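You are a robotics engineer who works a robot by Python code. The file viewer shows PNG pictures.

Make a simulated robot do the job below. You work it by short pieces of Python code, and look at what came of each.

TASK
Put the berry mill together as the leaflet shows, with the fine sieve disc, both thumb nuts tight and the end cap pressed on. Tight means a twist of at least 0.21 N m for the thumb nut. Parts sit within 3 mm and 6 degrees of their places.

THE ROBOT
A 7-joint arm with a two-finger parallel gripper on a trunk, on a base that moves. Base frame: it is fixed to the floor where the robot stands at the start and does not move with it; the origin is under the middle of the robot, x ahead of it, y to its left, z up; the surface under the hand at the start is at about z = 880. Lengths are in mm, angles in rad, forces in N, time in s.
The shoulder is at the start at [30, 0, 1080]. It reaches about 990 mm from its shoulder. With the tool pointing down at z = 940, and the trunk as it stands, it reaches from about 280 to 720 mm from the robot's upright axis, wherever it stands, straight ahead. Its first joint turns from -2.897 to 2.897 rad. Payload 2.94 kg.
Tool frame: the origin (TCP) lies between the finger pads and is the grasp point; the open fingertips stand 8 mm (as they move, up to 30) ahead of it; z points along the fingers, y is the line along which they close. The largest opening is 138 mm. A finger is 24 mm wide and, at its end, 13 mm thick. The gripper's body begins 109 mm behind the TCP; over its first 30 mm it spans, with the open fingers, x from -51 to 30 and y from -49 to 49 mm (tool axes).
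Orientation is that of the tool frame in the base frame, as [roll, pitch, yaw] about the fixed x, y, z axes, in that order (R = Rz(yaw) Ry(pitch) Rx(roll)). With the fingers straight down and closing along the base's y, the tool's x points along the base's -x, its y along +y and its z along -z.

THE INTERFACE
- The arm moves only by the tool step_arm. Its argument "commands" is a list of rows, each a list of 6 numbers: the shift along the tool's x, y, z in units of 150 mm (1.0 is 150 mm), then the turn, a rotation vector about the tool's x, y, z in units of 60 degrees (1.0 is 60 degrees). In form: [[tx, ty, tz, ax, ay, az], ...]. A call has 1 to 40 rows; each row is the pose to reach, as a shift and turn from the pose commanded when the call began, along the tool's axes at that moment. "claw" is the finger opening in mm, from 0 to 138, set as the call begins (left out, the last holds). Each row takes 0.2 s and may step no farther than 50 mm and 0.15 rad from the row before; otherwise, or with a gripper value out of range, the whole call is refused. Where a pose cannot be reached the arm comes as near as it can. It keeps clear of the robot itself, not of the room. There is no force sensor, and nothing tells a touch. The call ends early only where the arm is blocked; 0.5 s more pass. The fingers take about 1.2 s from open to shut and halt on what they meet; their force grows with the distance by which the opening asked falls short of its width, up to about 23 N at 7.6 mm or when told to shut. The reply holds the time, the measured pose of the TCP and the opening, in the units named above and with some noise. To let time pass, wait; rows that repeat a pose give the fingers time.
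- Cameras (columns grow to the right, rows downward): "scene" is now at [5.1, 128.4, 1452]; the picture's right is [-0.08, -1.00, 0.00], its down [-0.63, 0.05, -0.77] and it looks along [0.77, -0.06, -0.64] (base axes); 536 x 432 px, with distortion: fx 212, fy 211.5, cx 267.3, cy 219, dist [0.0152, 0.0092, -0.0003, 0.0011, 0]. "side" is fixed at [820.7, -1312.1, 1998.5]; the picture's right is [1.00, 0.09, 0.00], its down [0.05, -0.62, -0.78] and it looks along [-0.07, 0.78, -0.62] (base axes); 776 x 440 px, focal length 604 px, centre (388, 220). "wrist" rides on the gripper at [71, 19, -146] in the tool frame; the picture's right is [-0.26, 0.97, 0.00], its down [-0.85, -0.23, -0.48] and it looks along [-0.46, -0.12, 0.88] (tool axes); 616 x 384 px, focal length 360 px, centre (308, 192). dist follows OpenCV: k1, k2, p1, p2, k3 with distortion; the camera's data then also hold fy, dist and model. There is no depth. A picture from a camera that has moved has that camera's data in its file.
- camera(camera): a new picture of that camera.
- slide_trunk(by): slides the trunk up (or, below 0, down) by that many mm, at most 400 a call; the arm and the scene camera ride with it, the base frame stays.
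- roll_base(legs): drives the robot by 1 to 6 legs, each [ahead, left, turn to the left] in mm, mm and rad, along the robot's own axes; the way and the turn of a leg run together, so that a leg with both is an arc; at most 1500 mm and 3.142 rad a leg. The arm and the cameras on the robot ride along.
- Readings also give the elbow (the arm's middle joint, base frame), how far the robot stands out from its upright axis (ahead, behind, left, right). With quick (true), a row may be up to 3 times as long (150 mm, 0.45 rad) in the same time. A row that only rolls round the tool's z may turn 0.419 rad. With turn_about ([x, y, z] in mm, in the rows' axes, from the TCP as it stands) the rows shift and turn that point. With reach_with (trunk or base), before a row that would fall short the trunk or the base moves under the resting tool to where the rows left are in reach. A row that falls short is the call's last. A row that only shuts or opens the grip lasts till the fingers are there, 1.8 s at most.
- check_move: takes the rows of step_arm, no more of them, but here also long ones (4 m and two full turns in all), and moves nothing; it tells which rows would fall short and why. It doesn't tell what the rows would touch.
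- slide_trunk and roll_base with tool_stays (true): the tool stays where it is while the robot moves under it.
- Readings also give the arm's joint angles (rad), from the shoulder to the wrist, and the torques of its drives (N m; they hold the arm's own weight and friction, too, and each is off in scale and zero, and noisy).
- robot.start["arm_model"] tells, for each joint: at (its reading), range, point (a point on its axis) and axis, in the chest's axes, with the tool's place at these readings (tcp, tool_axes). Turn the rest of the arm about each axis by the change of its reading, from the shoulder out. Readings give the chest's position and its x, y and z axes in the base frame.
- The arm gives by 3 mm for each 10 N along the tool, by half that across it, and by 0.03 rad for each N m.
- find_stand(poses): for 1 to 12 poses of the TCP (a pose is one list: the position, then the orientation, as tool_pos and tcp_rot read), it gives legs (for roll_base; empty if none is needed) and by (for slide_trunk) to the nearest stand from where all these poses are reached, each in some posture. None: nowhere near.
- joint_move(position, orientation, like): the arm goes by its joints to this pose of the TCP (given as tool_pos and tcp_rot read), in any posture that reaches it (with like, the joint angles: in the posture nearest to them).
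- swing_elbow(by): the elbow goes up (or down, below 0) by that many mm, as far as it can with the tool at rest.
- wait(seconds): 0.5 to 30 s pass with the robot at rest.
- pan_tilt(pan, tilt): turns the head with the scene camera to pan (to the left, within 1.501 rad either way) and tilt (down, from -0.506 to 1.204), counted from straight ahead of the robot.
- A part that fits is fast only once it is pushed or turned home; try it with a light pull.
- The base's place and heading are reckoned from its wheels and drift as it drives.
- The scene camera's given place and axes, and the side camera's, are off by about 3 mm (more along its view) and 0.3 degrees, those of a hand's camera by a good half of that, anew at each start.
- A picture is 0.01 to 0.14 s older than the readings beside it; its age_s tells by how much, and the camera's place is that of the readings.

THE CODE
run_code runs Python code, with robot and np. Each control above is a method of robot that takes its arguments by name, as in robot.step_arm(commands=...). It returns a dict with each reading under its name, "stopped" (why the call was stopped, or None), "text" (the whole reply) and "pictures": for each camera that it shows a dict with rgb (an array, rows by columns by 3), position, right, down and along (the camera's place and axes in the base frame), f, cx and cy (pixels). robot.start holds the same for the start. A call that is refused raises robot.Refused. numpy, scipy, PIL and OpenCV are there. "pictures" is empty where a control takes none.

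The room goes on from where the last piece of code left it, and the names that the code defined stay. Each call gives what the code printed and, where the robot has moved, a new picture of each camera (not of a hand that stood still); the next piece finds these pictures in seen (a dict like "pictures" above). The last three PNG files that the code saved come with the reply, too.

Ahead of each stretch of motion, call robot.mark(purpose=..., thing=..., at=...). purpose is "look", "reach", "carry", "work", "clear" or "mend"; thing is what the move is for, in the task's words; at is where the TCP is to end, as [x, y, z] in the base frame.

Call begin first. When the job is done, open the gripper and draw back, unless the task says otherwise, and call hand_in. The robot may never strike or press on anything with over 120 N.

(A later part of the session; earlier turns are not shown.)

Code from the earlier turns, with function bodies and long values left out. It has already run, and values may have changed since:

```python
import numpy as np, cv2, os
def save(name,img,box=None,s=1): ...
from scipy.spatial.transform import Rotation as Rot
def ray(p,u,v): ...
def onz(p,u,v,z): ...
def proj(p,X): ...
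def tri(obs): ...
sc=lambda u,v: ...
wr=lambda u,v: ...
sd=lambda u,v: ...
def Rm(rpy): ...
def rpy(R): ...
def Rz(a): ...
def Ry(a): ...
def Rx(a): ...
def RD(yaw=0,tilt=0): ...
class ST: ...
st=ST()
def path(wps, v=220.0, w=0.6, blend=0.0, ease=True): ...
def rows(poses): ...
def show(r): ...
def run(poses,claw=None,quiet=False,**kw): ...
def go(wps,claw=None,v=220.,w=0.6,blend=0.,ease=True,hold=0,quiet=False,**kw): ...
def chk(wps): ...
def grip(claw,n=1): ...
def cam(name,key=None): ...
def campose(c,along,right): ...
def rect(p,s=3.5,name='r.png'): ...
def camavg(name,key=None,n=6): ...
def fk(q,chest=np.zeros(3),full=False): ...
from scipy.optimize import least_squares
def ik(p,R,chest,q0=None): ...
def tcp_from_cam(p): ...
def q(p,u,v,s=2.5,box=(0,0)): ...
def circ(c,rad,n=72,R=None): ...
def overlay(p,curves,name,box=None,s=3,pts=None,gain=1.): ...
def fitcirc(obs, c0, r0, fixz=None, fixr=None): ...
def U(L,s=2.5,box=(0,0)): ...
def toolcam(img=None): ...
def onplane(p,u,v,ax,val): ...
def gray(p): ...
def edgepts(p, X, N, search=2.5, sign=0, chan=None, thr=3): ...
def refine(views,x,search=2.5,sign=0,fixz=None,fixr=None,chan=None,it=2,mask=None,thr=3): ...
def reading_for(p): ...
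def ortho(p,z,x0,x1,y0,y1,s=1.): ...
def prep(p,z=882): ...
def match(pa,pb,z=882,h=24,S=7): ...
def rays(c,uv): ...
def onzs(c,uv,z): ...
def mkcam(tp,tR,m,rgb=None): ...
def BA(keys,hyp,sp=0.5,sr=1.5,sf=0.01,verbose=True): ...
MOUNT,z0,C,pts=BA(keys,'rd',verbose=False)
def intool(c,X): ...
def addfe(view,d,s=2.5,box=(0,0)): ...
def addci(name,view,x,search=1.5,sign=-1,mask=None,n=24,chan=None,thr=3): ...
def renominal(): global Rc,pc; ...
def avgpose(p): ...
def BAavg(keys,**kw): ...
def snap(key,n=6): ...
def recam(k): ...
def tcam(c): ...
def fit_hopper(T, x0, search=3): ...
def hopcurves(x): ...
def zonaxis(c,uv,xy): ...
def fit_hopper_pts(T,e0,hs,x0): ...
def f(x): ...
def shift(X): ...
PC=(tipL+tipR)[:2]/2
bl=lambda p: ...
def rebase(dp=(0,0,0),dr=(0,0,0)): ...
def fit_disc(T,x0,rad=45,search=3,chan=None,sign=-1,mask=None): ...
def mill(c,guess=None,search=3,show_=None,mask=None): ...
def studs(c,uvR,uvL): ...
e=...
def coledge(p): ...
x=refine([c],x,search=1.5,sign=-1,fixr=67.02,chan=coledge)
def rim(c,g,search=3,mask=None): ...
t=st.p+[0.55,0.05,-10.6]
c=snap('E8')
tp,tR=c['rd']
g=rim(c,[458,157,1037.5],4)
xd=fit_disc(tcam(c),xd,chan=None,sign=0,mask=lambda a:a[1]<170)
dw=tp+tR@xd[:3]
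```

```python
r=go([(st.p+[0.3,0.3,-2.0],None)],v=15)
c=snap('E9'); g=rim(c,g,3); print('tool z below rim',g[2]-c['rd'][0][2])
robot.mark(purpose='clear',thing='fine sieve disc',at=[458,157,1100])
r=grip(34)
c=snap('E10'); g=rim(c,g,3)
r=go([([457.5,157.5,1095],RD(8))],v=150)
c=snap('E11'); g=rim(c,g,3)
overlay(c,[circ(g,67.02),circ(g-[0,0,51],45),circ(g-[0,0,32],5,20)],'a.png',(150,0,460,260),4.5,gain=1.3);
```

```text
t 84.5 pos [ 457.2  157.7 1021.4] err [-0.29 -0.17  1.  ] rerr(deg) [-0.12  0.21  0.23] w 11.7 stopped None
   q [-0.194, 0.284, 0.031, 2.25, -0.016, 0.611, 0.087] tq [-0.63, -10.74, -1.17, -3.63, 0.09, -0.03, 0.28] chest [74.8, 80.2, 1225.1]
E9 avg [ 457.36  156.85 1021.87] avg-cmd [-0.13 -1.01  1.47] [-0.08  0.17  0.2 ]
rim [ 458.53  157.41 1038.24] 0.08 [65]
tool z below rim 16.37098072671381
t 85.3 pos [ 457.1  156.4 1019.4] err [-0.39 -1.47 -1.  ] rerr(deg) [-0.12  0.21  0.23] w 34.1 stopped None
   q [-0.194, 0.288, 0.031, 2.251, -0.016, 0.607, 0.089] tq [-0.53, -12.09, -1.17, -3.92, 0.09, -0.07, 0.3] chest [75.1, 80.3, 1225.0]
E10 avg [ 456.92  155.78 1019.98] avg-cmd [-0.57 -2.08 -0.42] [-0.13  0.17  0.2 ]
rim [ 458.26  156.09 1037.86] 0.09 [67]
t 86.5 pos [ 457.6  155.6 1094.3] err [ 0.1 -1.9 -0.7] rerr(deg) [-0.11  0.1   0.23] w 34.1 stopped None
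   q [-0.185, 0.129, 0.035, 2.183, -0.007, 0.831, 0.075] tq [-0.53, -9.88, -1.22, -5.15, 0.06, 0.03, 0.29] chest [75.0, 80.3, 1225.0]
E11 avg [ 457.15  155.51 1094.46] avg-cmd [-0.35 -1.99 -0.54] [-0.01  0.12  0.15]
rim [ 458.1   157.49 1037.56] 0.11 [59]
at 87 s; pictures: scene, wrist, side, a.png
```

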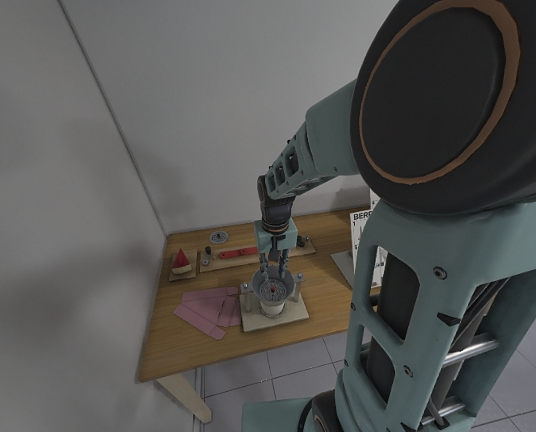

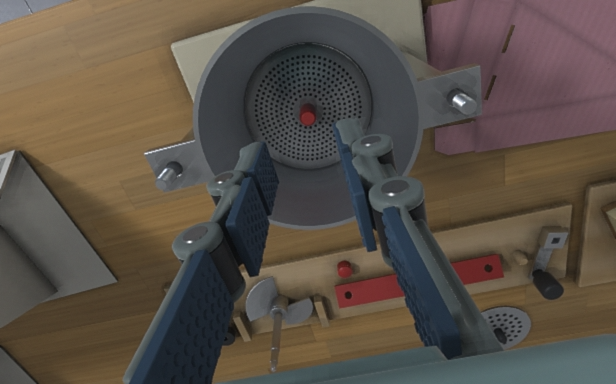

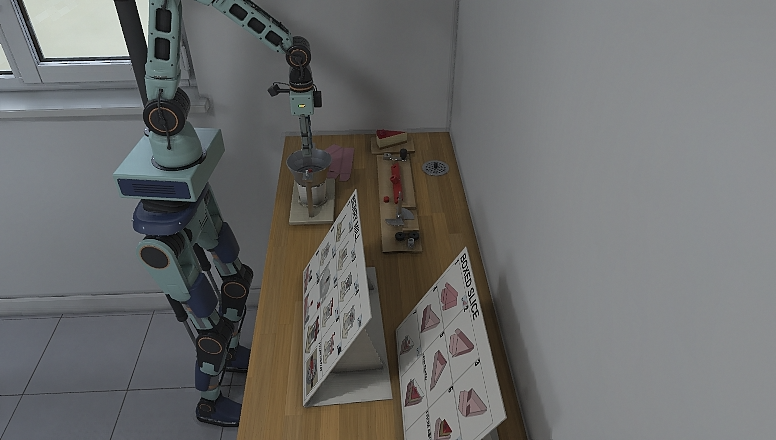

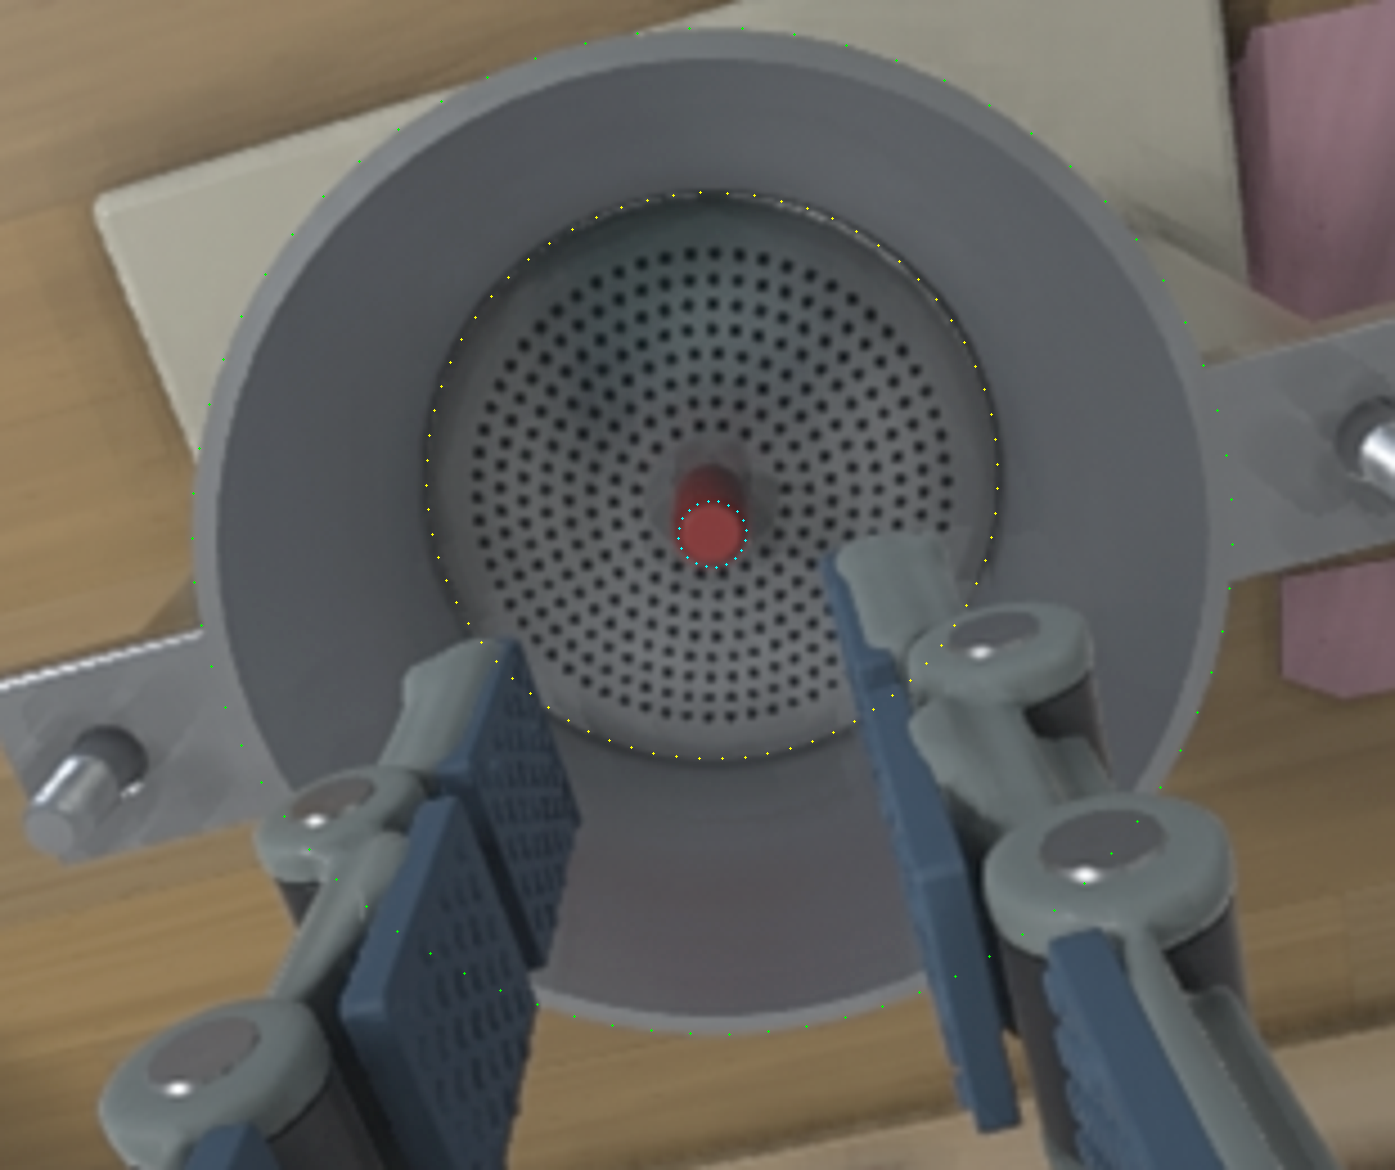

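```python
obs={'L1':[q(C['A1'],803,183),q(C['E0'],763,387,2),q(C['B8'],948,662)],'L2':[q(C['A1'],725,349),q(C['E0'],708,490,2),q(C['B8'],962,783)],
'R1':[q(C['A1'],925,250),q(C['E0'],845,434,2),q(C['B8'],1062,670)],'top':[q(C['A1'],836,384),q(C['E0'],808,559,2),q(C['A0'],709,772)],'hub':[q(C['A1'],823,305),q(C['E0'],777,466,2),q(C['B8'],1009,738)]}
res={k:tri(o) for k,o in obs.items()}
for k,(X,e) in res.items():
    d=X-res['top'][0]; print(k,shift(X),e,'r',np.hypot(*d[:2]).round(1),'az',np.degrees(np.arctan2(d[1],d[0])).round(1))
save('a.png',np.hstack([overlay(C['A1'],[],None,(275,60,395,180),6,gain=1.3),overlay(C['E1'],[],None,(335,180,455,300),6,gain=1.3)]))
save('b.png',np.hstack([overlay(C['B5'],[],None,(385,215,495,325),7,gain=1.3),overlay(C['C0'],[],None,(340,0,450,110),7,gain=1.3)]))
```

```text
L1 [688.05  82.45 890.65] [0.4, 0.5, 0.9] r 42.7 az -176.3
L2 [745.94  44.91 906.55] [1.1, 0.7, 1.1] r 43.0 az -69.0
R1 [716.6  126.3  905.59] [0.6, 0.9, 0.5] r 43.5 az 109.0
top [730.63  85.09 990.93] [0.5, 0.3, 0.2] r 0.0 az 0.0
hub [729.81  85.03 912.94] [0.3, 0.4, 0.4] r 0.8 az -175.6
at 87 s; pictures: a.png, b.png
```

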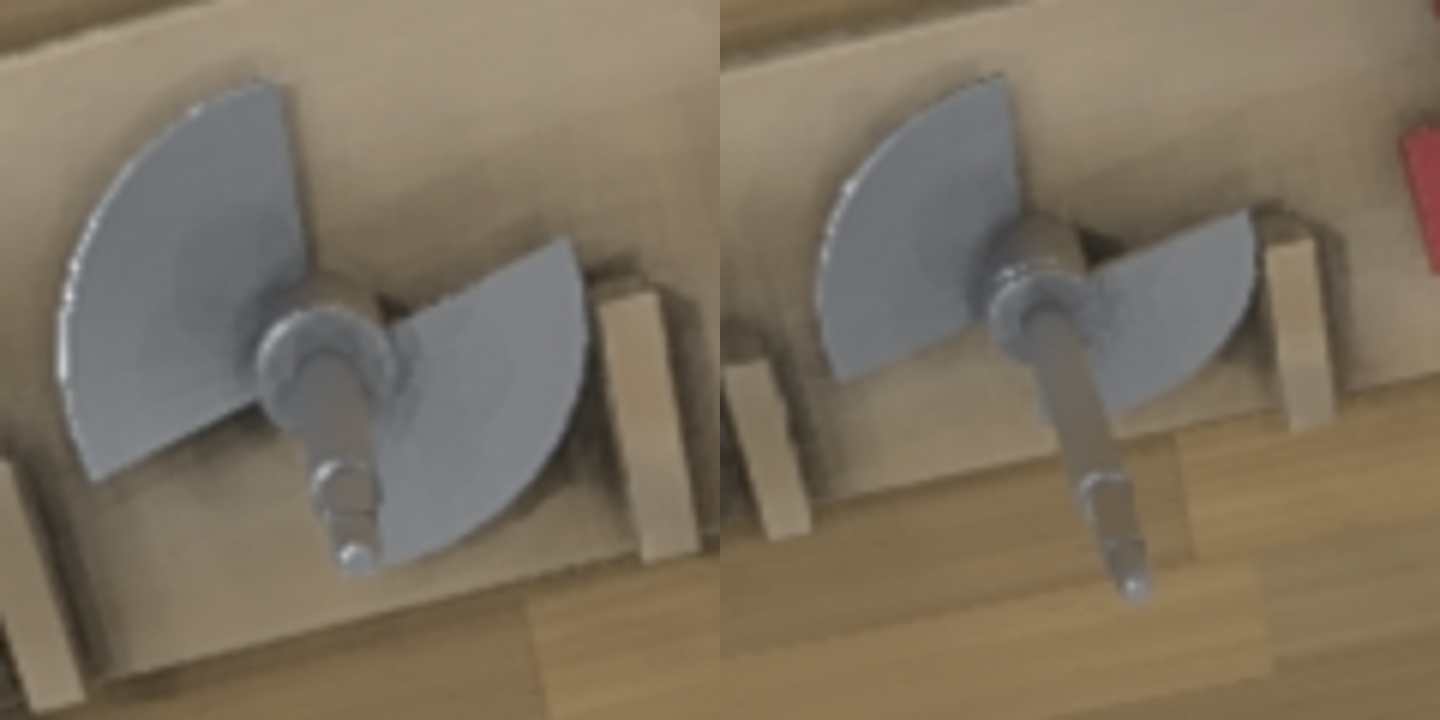

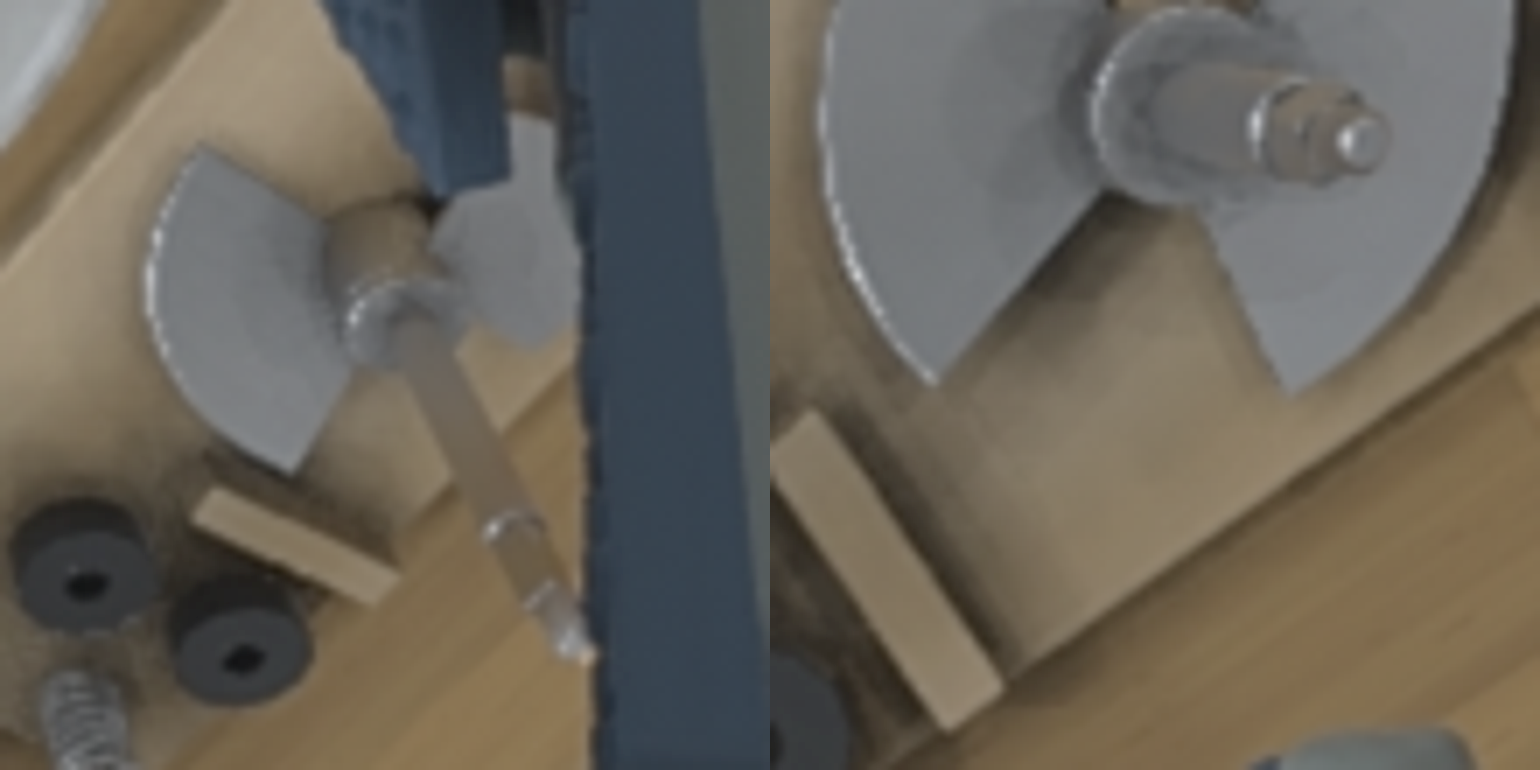

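```python
robot.mark(purpose='reach',thing='rotor',at=[730.5,85,962])
r=go([([540,140,1105],RD(20)),([690,97,1070],RD(44)),([730.5,85,1025],RD(50))],claw=34,v=200,blend=0.25)
c=snap('F0')
overlay(c,[circ([730.5,85,991],2.5,12),circ([730.5,85,913],10,30),circ([730.5,85,962],5,16)],'a.png',(215,30,400,215),6,gain=1.3);
```

```text
t 88.9 pos [ 729.5   83.4 1024.9] err [-1.  -1.6 -0.1] rerr(deg) [0.07 0.44 0.05] w 34.1 stopped None
   q [0.049, 0.888, 0.115, 1.161, -0.098, 1.105, -0.812] tq [-1.08, -22.33, -0.57, -5.58, 0.03, -0.04, 0.32] chest [75.2, 80.2, 1225.0]
F0 avg [ 729.66   83.19 1024.71] avg-cmd [-0.84 -1.81 -0.29] [0.09 0.43 0.05]
at 89 s; pictures: scene, wrist, side, a.png
```

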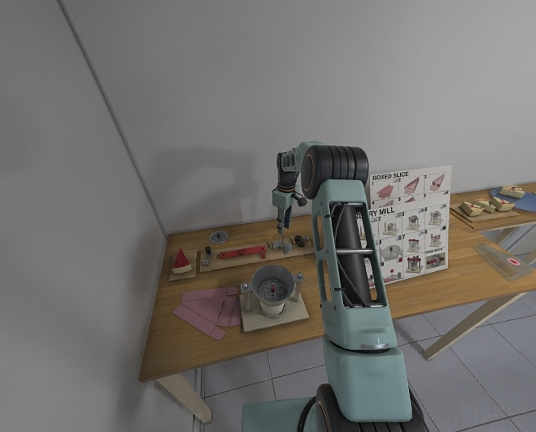

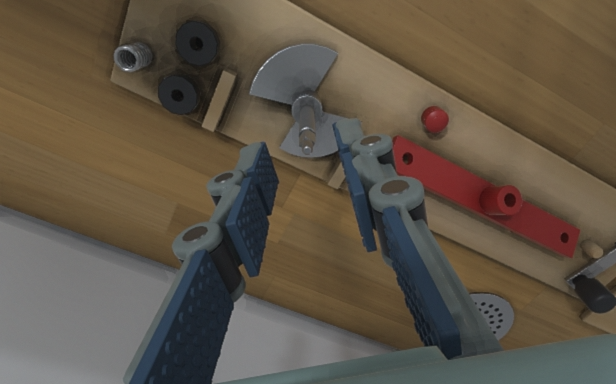

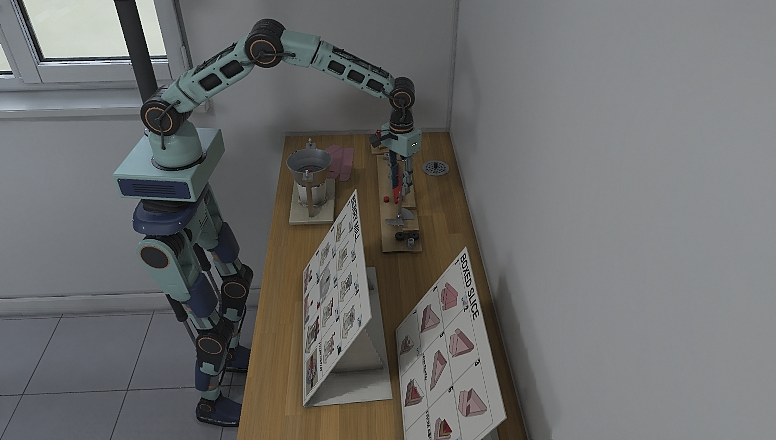

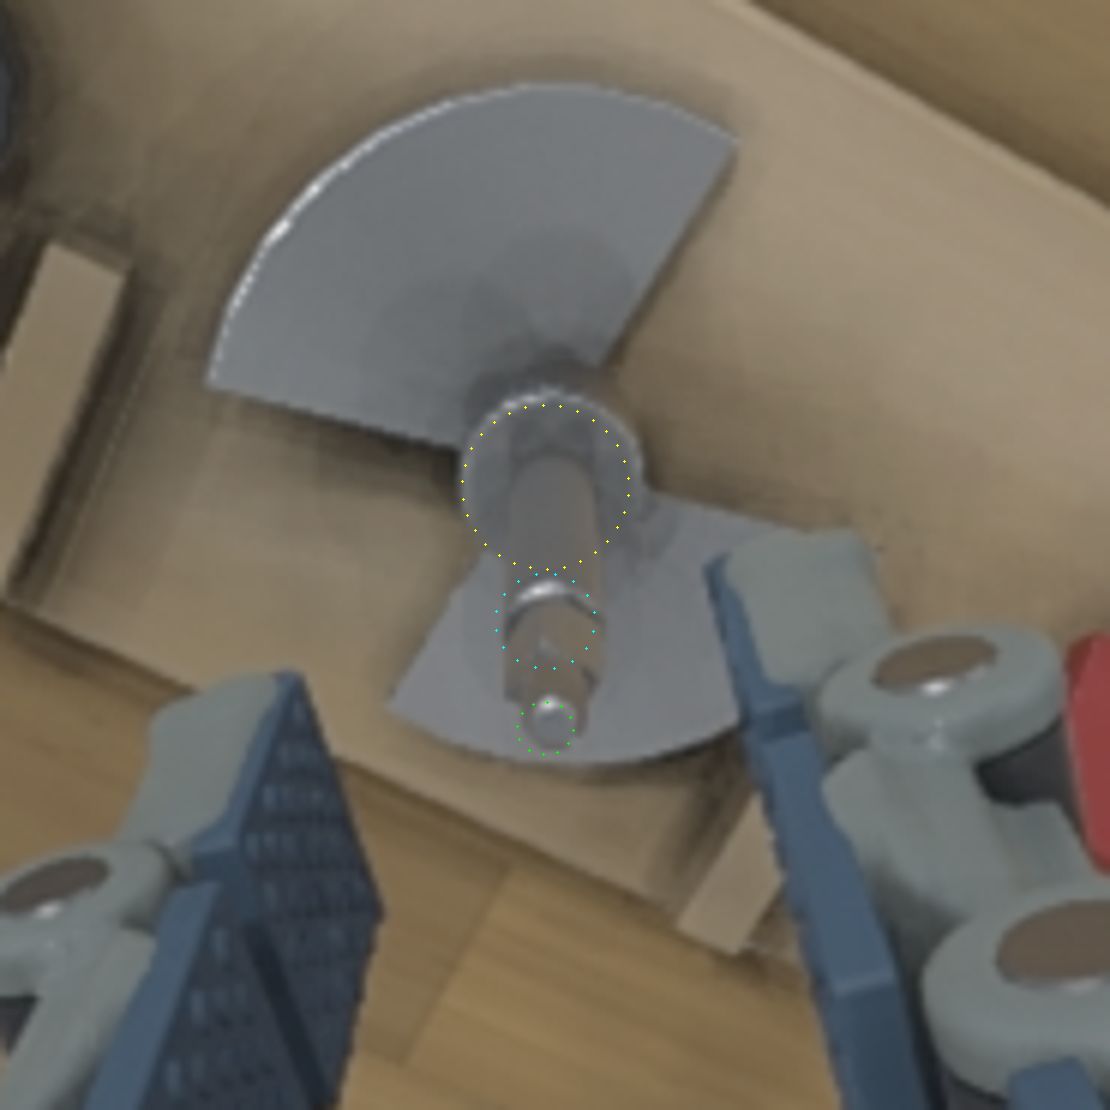

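```python
b=(215,30)
print(onz(c,*U([(552,478)],6,b)[0],913),onz(c,*U([(550,722)],6,b)[0],991),onz(c,*U([(740,146)],6,b)[0],890.6),onz(c,*U([(205,383)],6,b)[0],906),onz(c,*U([(388,708)],6,b)[0],890.6))
rebase((0,0,0),(0,0.2,0.1))
r=go([([730.6,86.4,963],RD(50))],v=90)
c=snap('F1')
r=grip(0)
c2=snap('F2')
save('a.png',np.hstack([overlay(cc,[circ([730.2,85.5,913],11,30)],None,(230,40,390,240),4.8,gain=1.3) for cc in (c,c2)]))
```

```text
[729.    84.99 913.  ] [729.77  85.05 991.  ] [687.36  84.12 890.6 ] [744.85  45.03 906.  ] [773.05  88.09 890.6 ]
t 90.2 pos [731.5  85.6 959.9] err [ 0.9 -0.8 -3.1] rerr(deg) [-0.01 -0.19 -0.18] w 34.1 stopped None
   q [0.044, 0.972, 0.108, 1.196, -0.108, 0.977, -0.801] tq [-0.85, -22.34, -0.39, -5.49, 0.04, -0.08, 0.31] chest [75.1, 80.2, 1225.0]
F1 avg [731.48  85.37 961.23] avg-cmd [ 0.88 -1.03 -1.77] [ 0.04 -0.2  -0.13]
t 91.0 pos [732.2  85.4 960.9] err [ 1.6 -1.  -2.1] rerr(deg) [-0.08 -0.28 -0.18] w 9.8 stopped None
   q [0.042, 0.97, 0.108, 1.196, -0.108, 0.977, -0.799] tq [-0.73, -22.01, -0.45, -5.1, 0.06, -0.08, 0.31] chest [75.0, 80.3, 1225.0]
F2 avg [731.99  85.22 962.11] avg-cmd [ 1.39 -1.18 -0.89] [-0.02 -0.28 -0.07]
at 91 s; pictures: scene, wrist, side, a.png
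```

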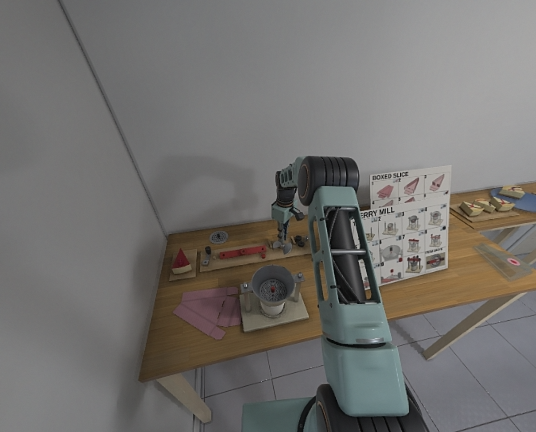

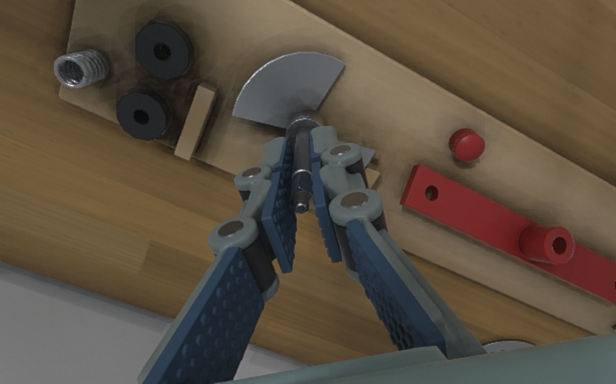

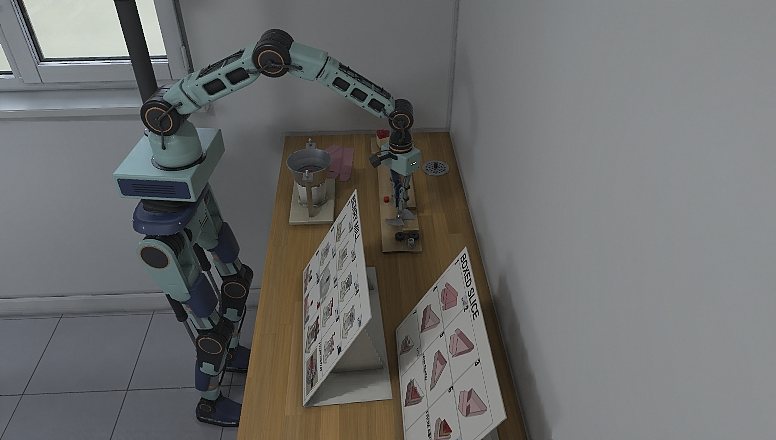

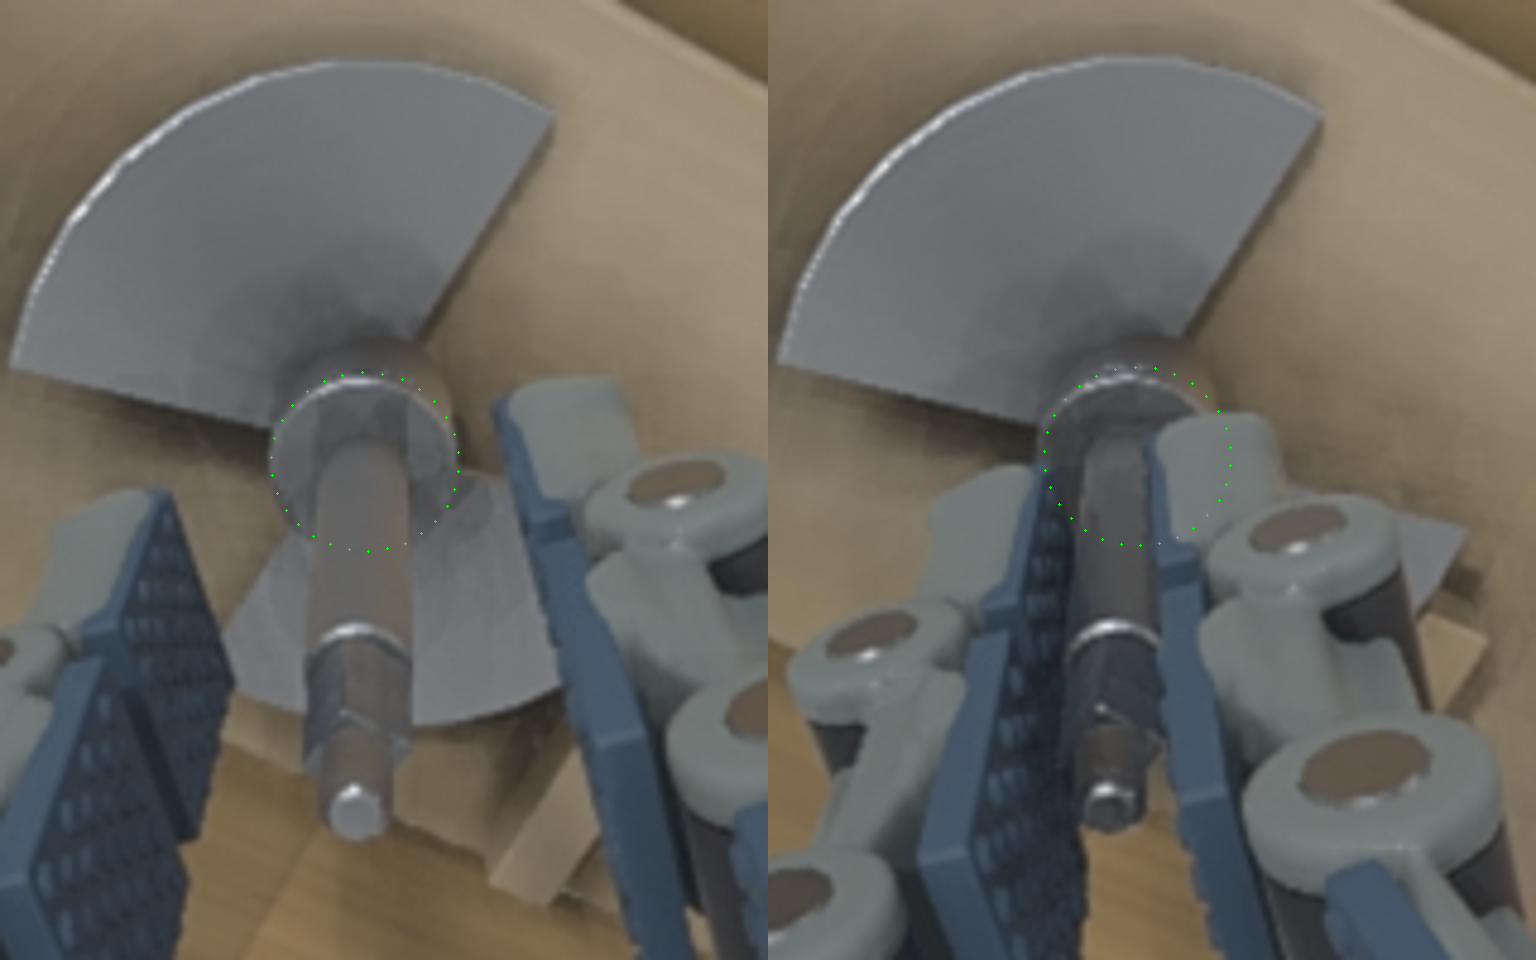

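```python
robot.mark(purpose='carry',thing='rotor',at=[458,157,1062])
r=go([([730.6,86.4,995],RD(50))],v=80)
c=snap('F3')
b1=(230,40)
ob={'L1':[q(C['F0'],740,146,6,(215,30)),q(C['F1'],555,118,4.8,b1),q(C['E1'],1005-720,75,6,(335,180))],'L2':[q(C['F0'],205,383,6,(215,30)),q(C['F1'],10,364,4.8,b1),q(C['E1'],841-720,382,6,(335,180))],
'tip':[q(C['F0'],550,722,6,(215,30)),q(C['F1'],357,814,4.8,b1),q(C['E1'],1134-720,589,6,(335,180))]}
RM={k:tri(o) for k,o in ob.items()}; print(RM)
for k in RM: print(k,intool(C['F1'],RM[k][0]))
save('a.png',overlay(c,[],None,(220,35,400,235),6,gain=1.3))
```

```text
t 92.1 pos [730.8  86.4 994.9] err [ 0.2  0.  -0.1] rerr(deg) [-0.01 -0.19 -0.18] w 9.8 stopped None
   q [0.045, 0.922, 0.112, 1.189, -0.105, 1.033, -0.803] tq [-0.6, -21.98, -0.23, -5.96, 0.11, 0.02, 0.26] chest [75.2, 80.3, 1225.0]
F3 avg [731.11  85.27 994.74] avg-cmd [ 0.51 -1.13 -0.26] [ 0.01 -0.22 -0.11]
{'L1': (array([687.74,  83.28, 893.17]), [0.7, 0.7, 0.9]), 'L2': (array([744.28,  45.04, 909.33]), [0.3, 0.5, 0.3]), 'tip': (array([729.41,  84.58, 992.59]), [0.2, 0.7, 0.7])}
L1 [29.97 32.24 67.91]
L2 [ 22.72 -35.67  51.93]
tip [  1.85   1.   -31.36]
at 92 s; pictures: scene, wrist, side, a.png
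```

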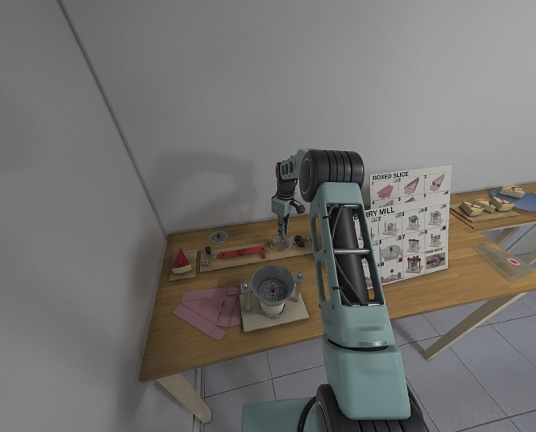

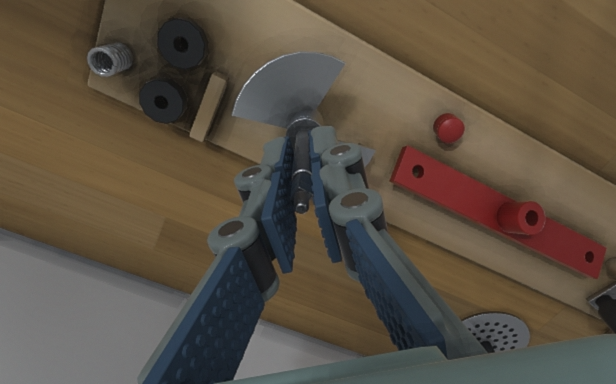

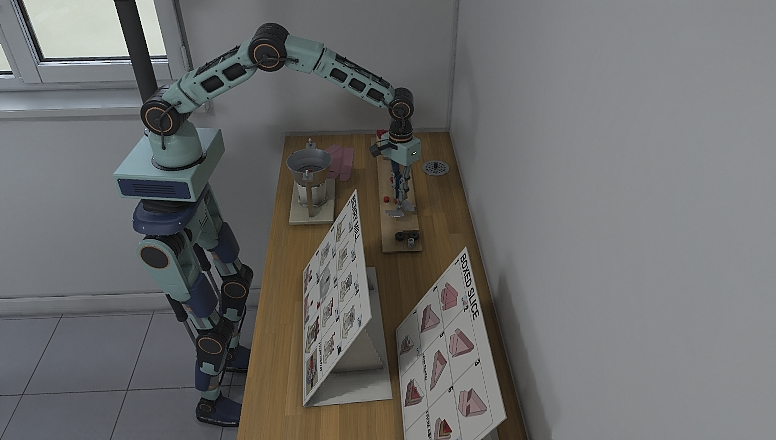

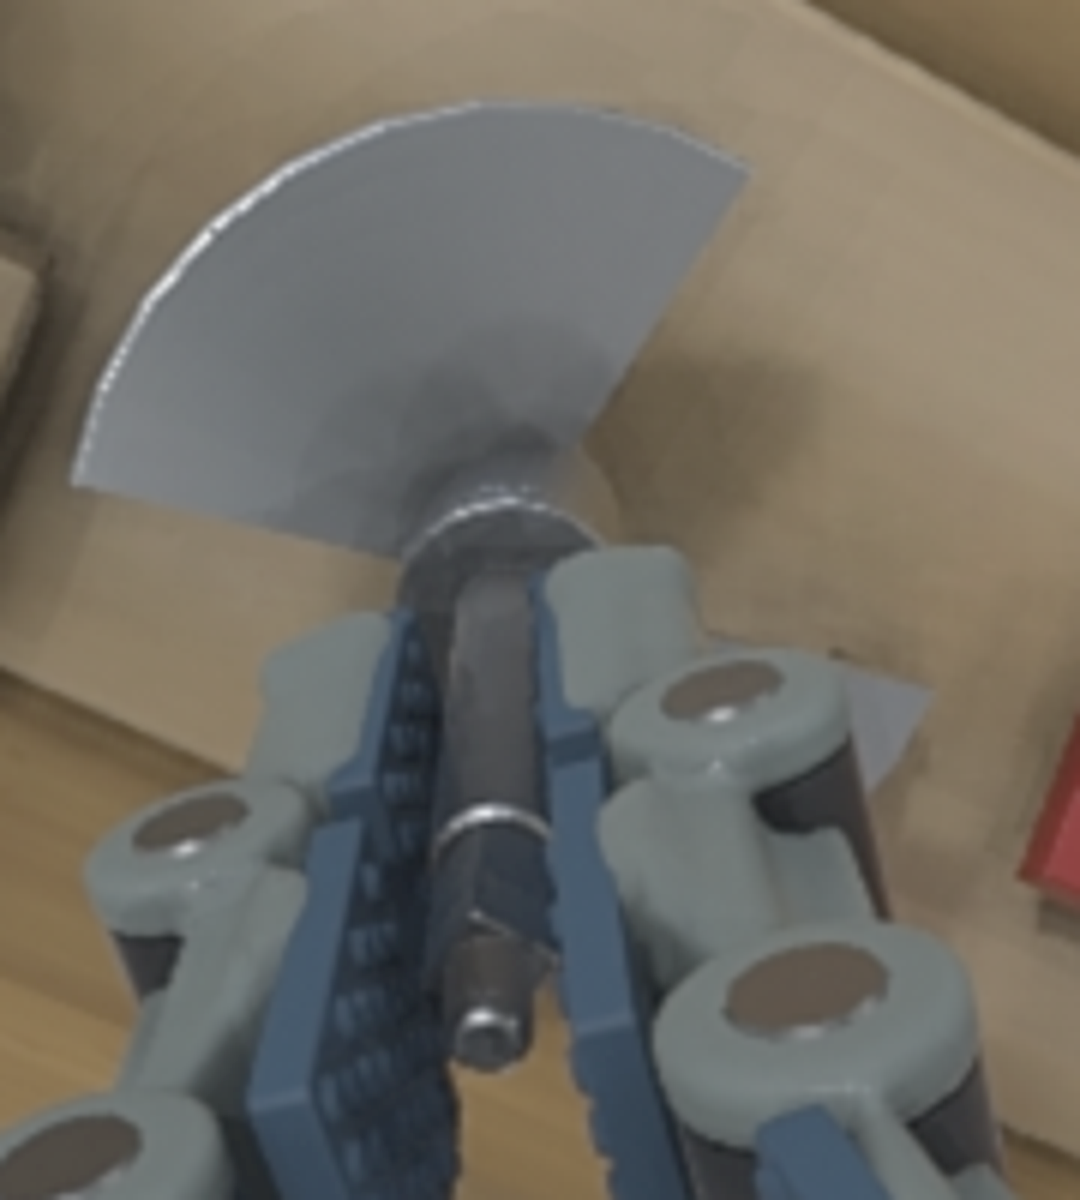

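```python
c1=C['F1']
tipw=onz(c1,*U([(357,814)],4.8,b1)[0],992); L1w=onz(c1,*U([(555,118)],4.8,b1)[0],892.3); L2w=onz(c1,*U([(10,364)],4.8,b1)[0],908.3)
print(tipw,L1w-tipw,L2w-tipw,np.hypot(*(L1w-tipw)[:2]),np.hypot(*(L2w-tipw)[:2]),np.degrees(np.arctan2(*(L1w-tipw)[1::-1])))
R1w=np.r_[2*tipw[:2]-L2w[:2],908.3]; botw=np.r_[tipw[:2],889.]
mod=np.array([intool(c1,X) for X in (L1w,L2w,R1w,tipw,botw)]); print(mod)
def fit_rotor(T,uv):
    tr=lambda x:mod@Rot.from_rotvec(x[3:]/1000).as_matrix().T+x[:3]
    s=least_squares(lambda x:np.r_[((proj(T,tr(x)[:4])-uv)/0.35).ravel(),(x[2]-0.7)/0.7],np.zeros(6)); print('x',s.x,'res',s.fun); return tr(s.x)
rot=fit_rotor(tcam(c),np.array(U([(751,173),(73,484),(934,691),(489,1038)],6,(220,35)))); print(rot)
azL1=np.degrees(np.arctan2(*(rot[0]-rot[4])[1::-1])); yawp=((97.75-(180-azL1))+90)%180-90; print('az in tool',azL1,'place yaw',yawp)
MC=np.array([458.2,157.2])
off=RD(yawp)@rot[4]; print(off)
r=go([([725,87,1060],RD(44)),([620,120,1150],RD(8)),([500,150,1155],RD(yawp+8)),([MC[0]-off[0],MC[1]-off[1],1140],RD(yawp)),([MC[0]-off[0],MC[1]-off[1],1092],RD(yawp))],v=[150,190,190,150,100],blend=0.22)
c=snap('F4'); g=rim(c,[458.2,157.2,1038],4); tp,tR=c['rd']; print('bottom',tp+tR@rot[4],'pin top',g-[0,0,32])
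overlay(c,[circ(g,67.02),circ(g-[0,0,32],5,20),tp+rot@tR.T],'a.png',(150,0,460,260),4.5,gain=1.3);
```

```text
[730.22  85.39 992.  ] [-41.87  -1.54 -99.7 ] [ 14.83 -40.   -83.7 ] 41.893426407050384 42.657836132605176 -177.8907155718516
[[ 29.14  32.14  68.78]
 [ 21.96 -36.03  52.95]
 [-20.09  38.2   52.9 ]
 [  0.71   0.9  -30.77]
 [  0.99   1.13  72.23]]
x [ 0.31 -0.71  0.9  -9.48 -3.67 -5.8 ] res [-0.36  0.71 -0.36 -0.49  0.75 -0.33 -0.01  0.09  0.28]
[[ 29.39  31.9   69.48]
 [ 21.86 -36.37  54.27]
 [-19.75  38.11  53.36]
 [  1.14  -0.11 -29.88]
 [  1.04   1.1   73.12]]
az in tool 47.38268124957936 place yaw -34.86731875042062
[ -0.23   1.49 -73.12]
t 96.2 pos [ 458.8  155.3 1090.2] err [ 0.37 -0.41 -1.8 ] rerr(deg) [ 0.14 -0.16 -0.23] w 9.8 stopped None
   q [-0.284, 0.133, -0.075, 2.192, 0.016, 0.81, 0.806] tq [-0.46, -10.56, -1.32, -4.98, 0.09, -0.06, 0.27] chest [75.2, 80.3, 1225.0]
F4 avg [ 458.62  155.26 1090.38] avg-cmd [ 0.19 -0.45 -1.62] [ 0.12 -0.26 -0.21]
rim [ 458.32  156.96 1037.74] 0.11 [60]
bottom [ 458.72  156.91 1017.27] pin top [ 458.32  156.96 1005.74]
at 96 s; pictures: scene, wrist, side, a.png
```

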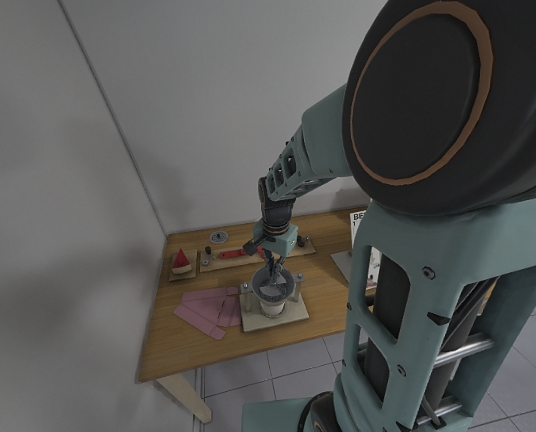

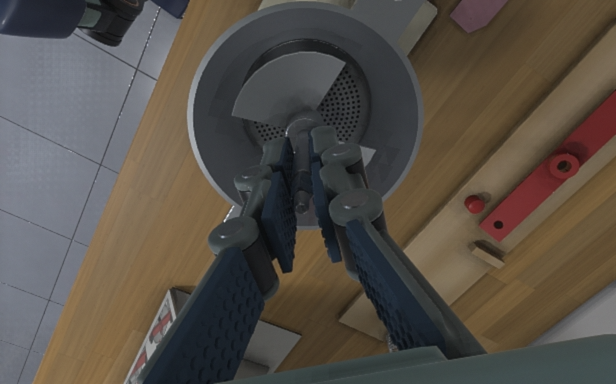

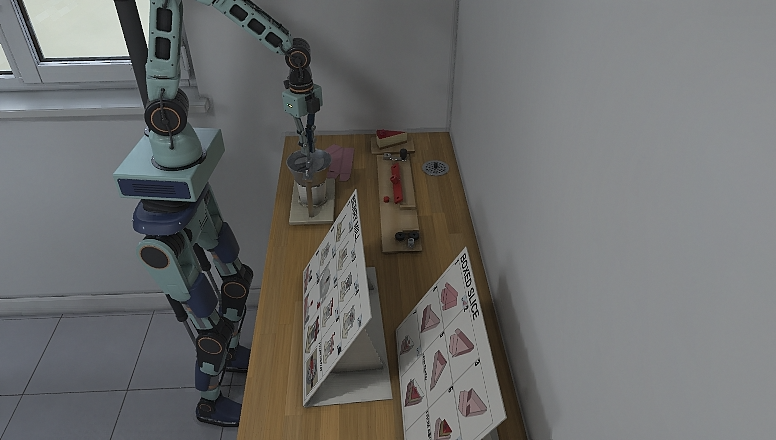

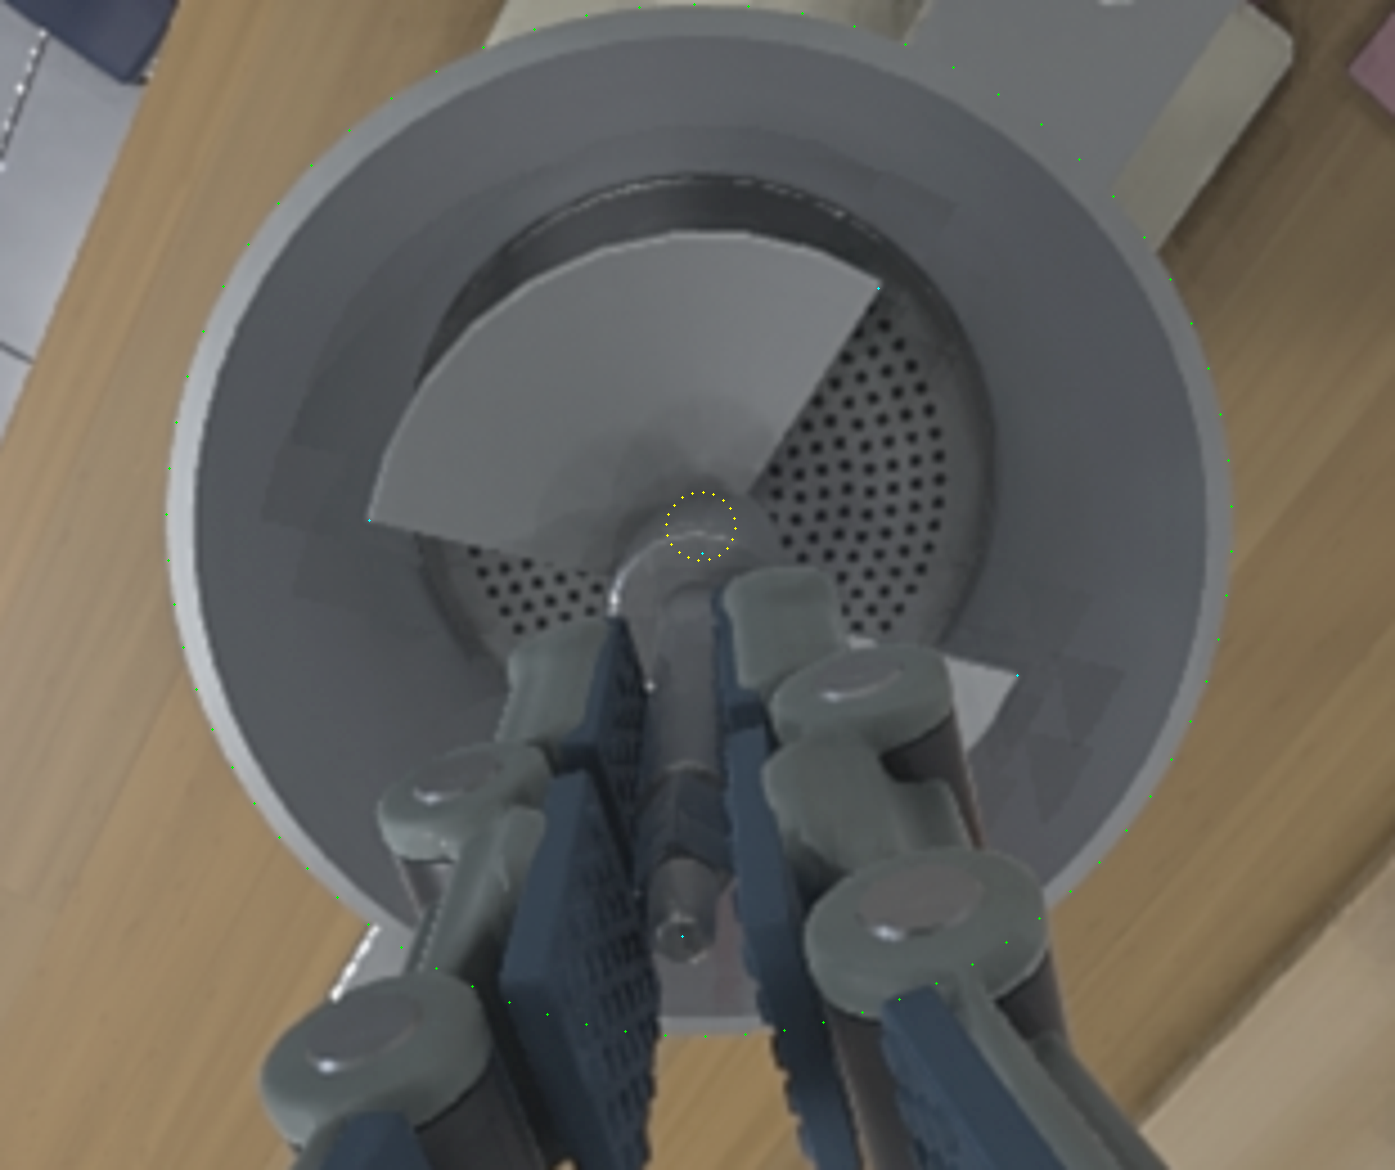

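```python
def chg(a,b,box):
    x0,y0,x1,y1=box; A=gray(a)[y0:y1,x0:x1].astype(np.float32); B=gray(b)[y0-8:y1+8,x0-8:x1+8].astype(np.float32)
    cc=cv2.matchTemplate(B,A,cv2.TM_CCOEFF_NORMED); j,i=np.unravel_index(cc.argmax(),cc.shape); return i-8,j-8,round(float(cc.max()),2)
r=go([(st.p+[-0.35,-0.1,-18],None)],v=25)
c=snap('F5'); g=rim(c,g,3); tp,tR=c['rd']; bt=tp+tR@rot[4]; print('bottom rel rim',bt-g, chg(C['F4'],c,(292,185,312,215)))
if bt[2]-g[2]<-36.5 and abs(chg(C['F4'],c,(292,185,312,215))[1])<=1:
    r=go([(st.p+[0,0,-12.6],None)],v=25)
    c=snap('F6'); g=rim(c,g,3); tp,tR=c['rd']; bt=tp+tR@rot[4]; print('bottom rel rim',bt-g, chg(C['F4'],c,(292,185,312,215)))
overlay(c,[circ(g,67.02),tp+rot@tR.T],'a.png',(150,0,460,260),4.5,gain=1.3);
```

```text
t 97.6 pos [ 458.   155.  1073.2] err [-0.08 -0.61 -0.8 ] rerr(deg) [ 0.14 -0.16 -0.23] w 9.8 stopped None
   q [-0.283, 0.164, -0.073, 2.213, 0.019, 0.759, 0.801] tq [-0.1, -11.32, -1.34, -4.7, 0.16, -0.09, 0.27] chest [75.0, 80.2, 1225.0]
F5 avg [ 457.33  155.4  1073.27] avg-cmd [-0.75 -0.21 -0.73] [ 0.15 -0.21 -0.19]
rim [ 457.85  157.36 1037.55] 0.09 [62]
bottom rel rim [ -0.48  -0.27 -37.39] (np.int64(0), np.int64(0), 0.99)
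t 99.1 pos [ 457.4  156.1 1059.5] err [-0.68  0.49 -1.9 ] rerr(deg) [ 0.14 -0.16 -0.23] w 9.8 stopped None
   q [-0.283, 0.194, -0.072, 2.225, 0.024, 0.717, 0.799] tq [-0.87, -10.83, -1.32, -4.84, 0.08, -0.13, 0.32] chest [75.1, 80.3, 1225.0]
F6 avg [ 457.24  155.55 1060.03] avg-cmd [-0.83 -0.05 -1.37] [ 0.12 -0.25 -0.22]
rim [ 457.36  157.03 1037.82] 0.09 [65]
bottom rel rim [ -0.02   0.17 -50.9 ] (np.int64(0), np.int64(0), 0.98)
at 99 s; pictures: scene, wrist, side, a.png
```

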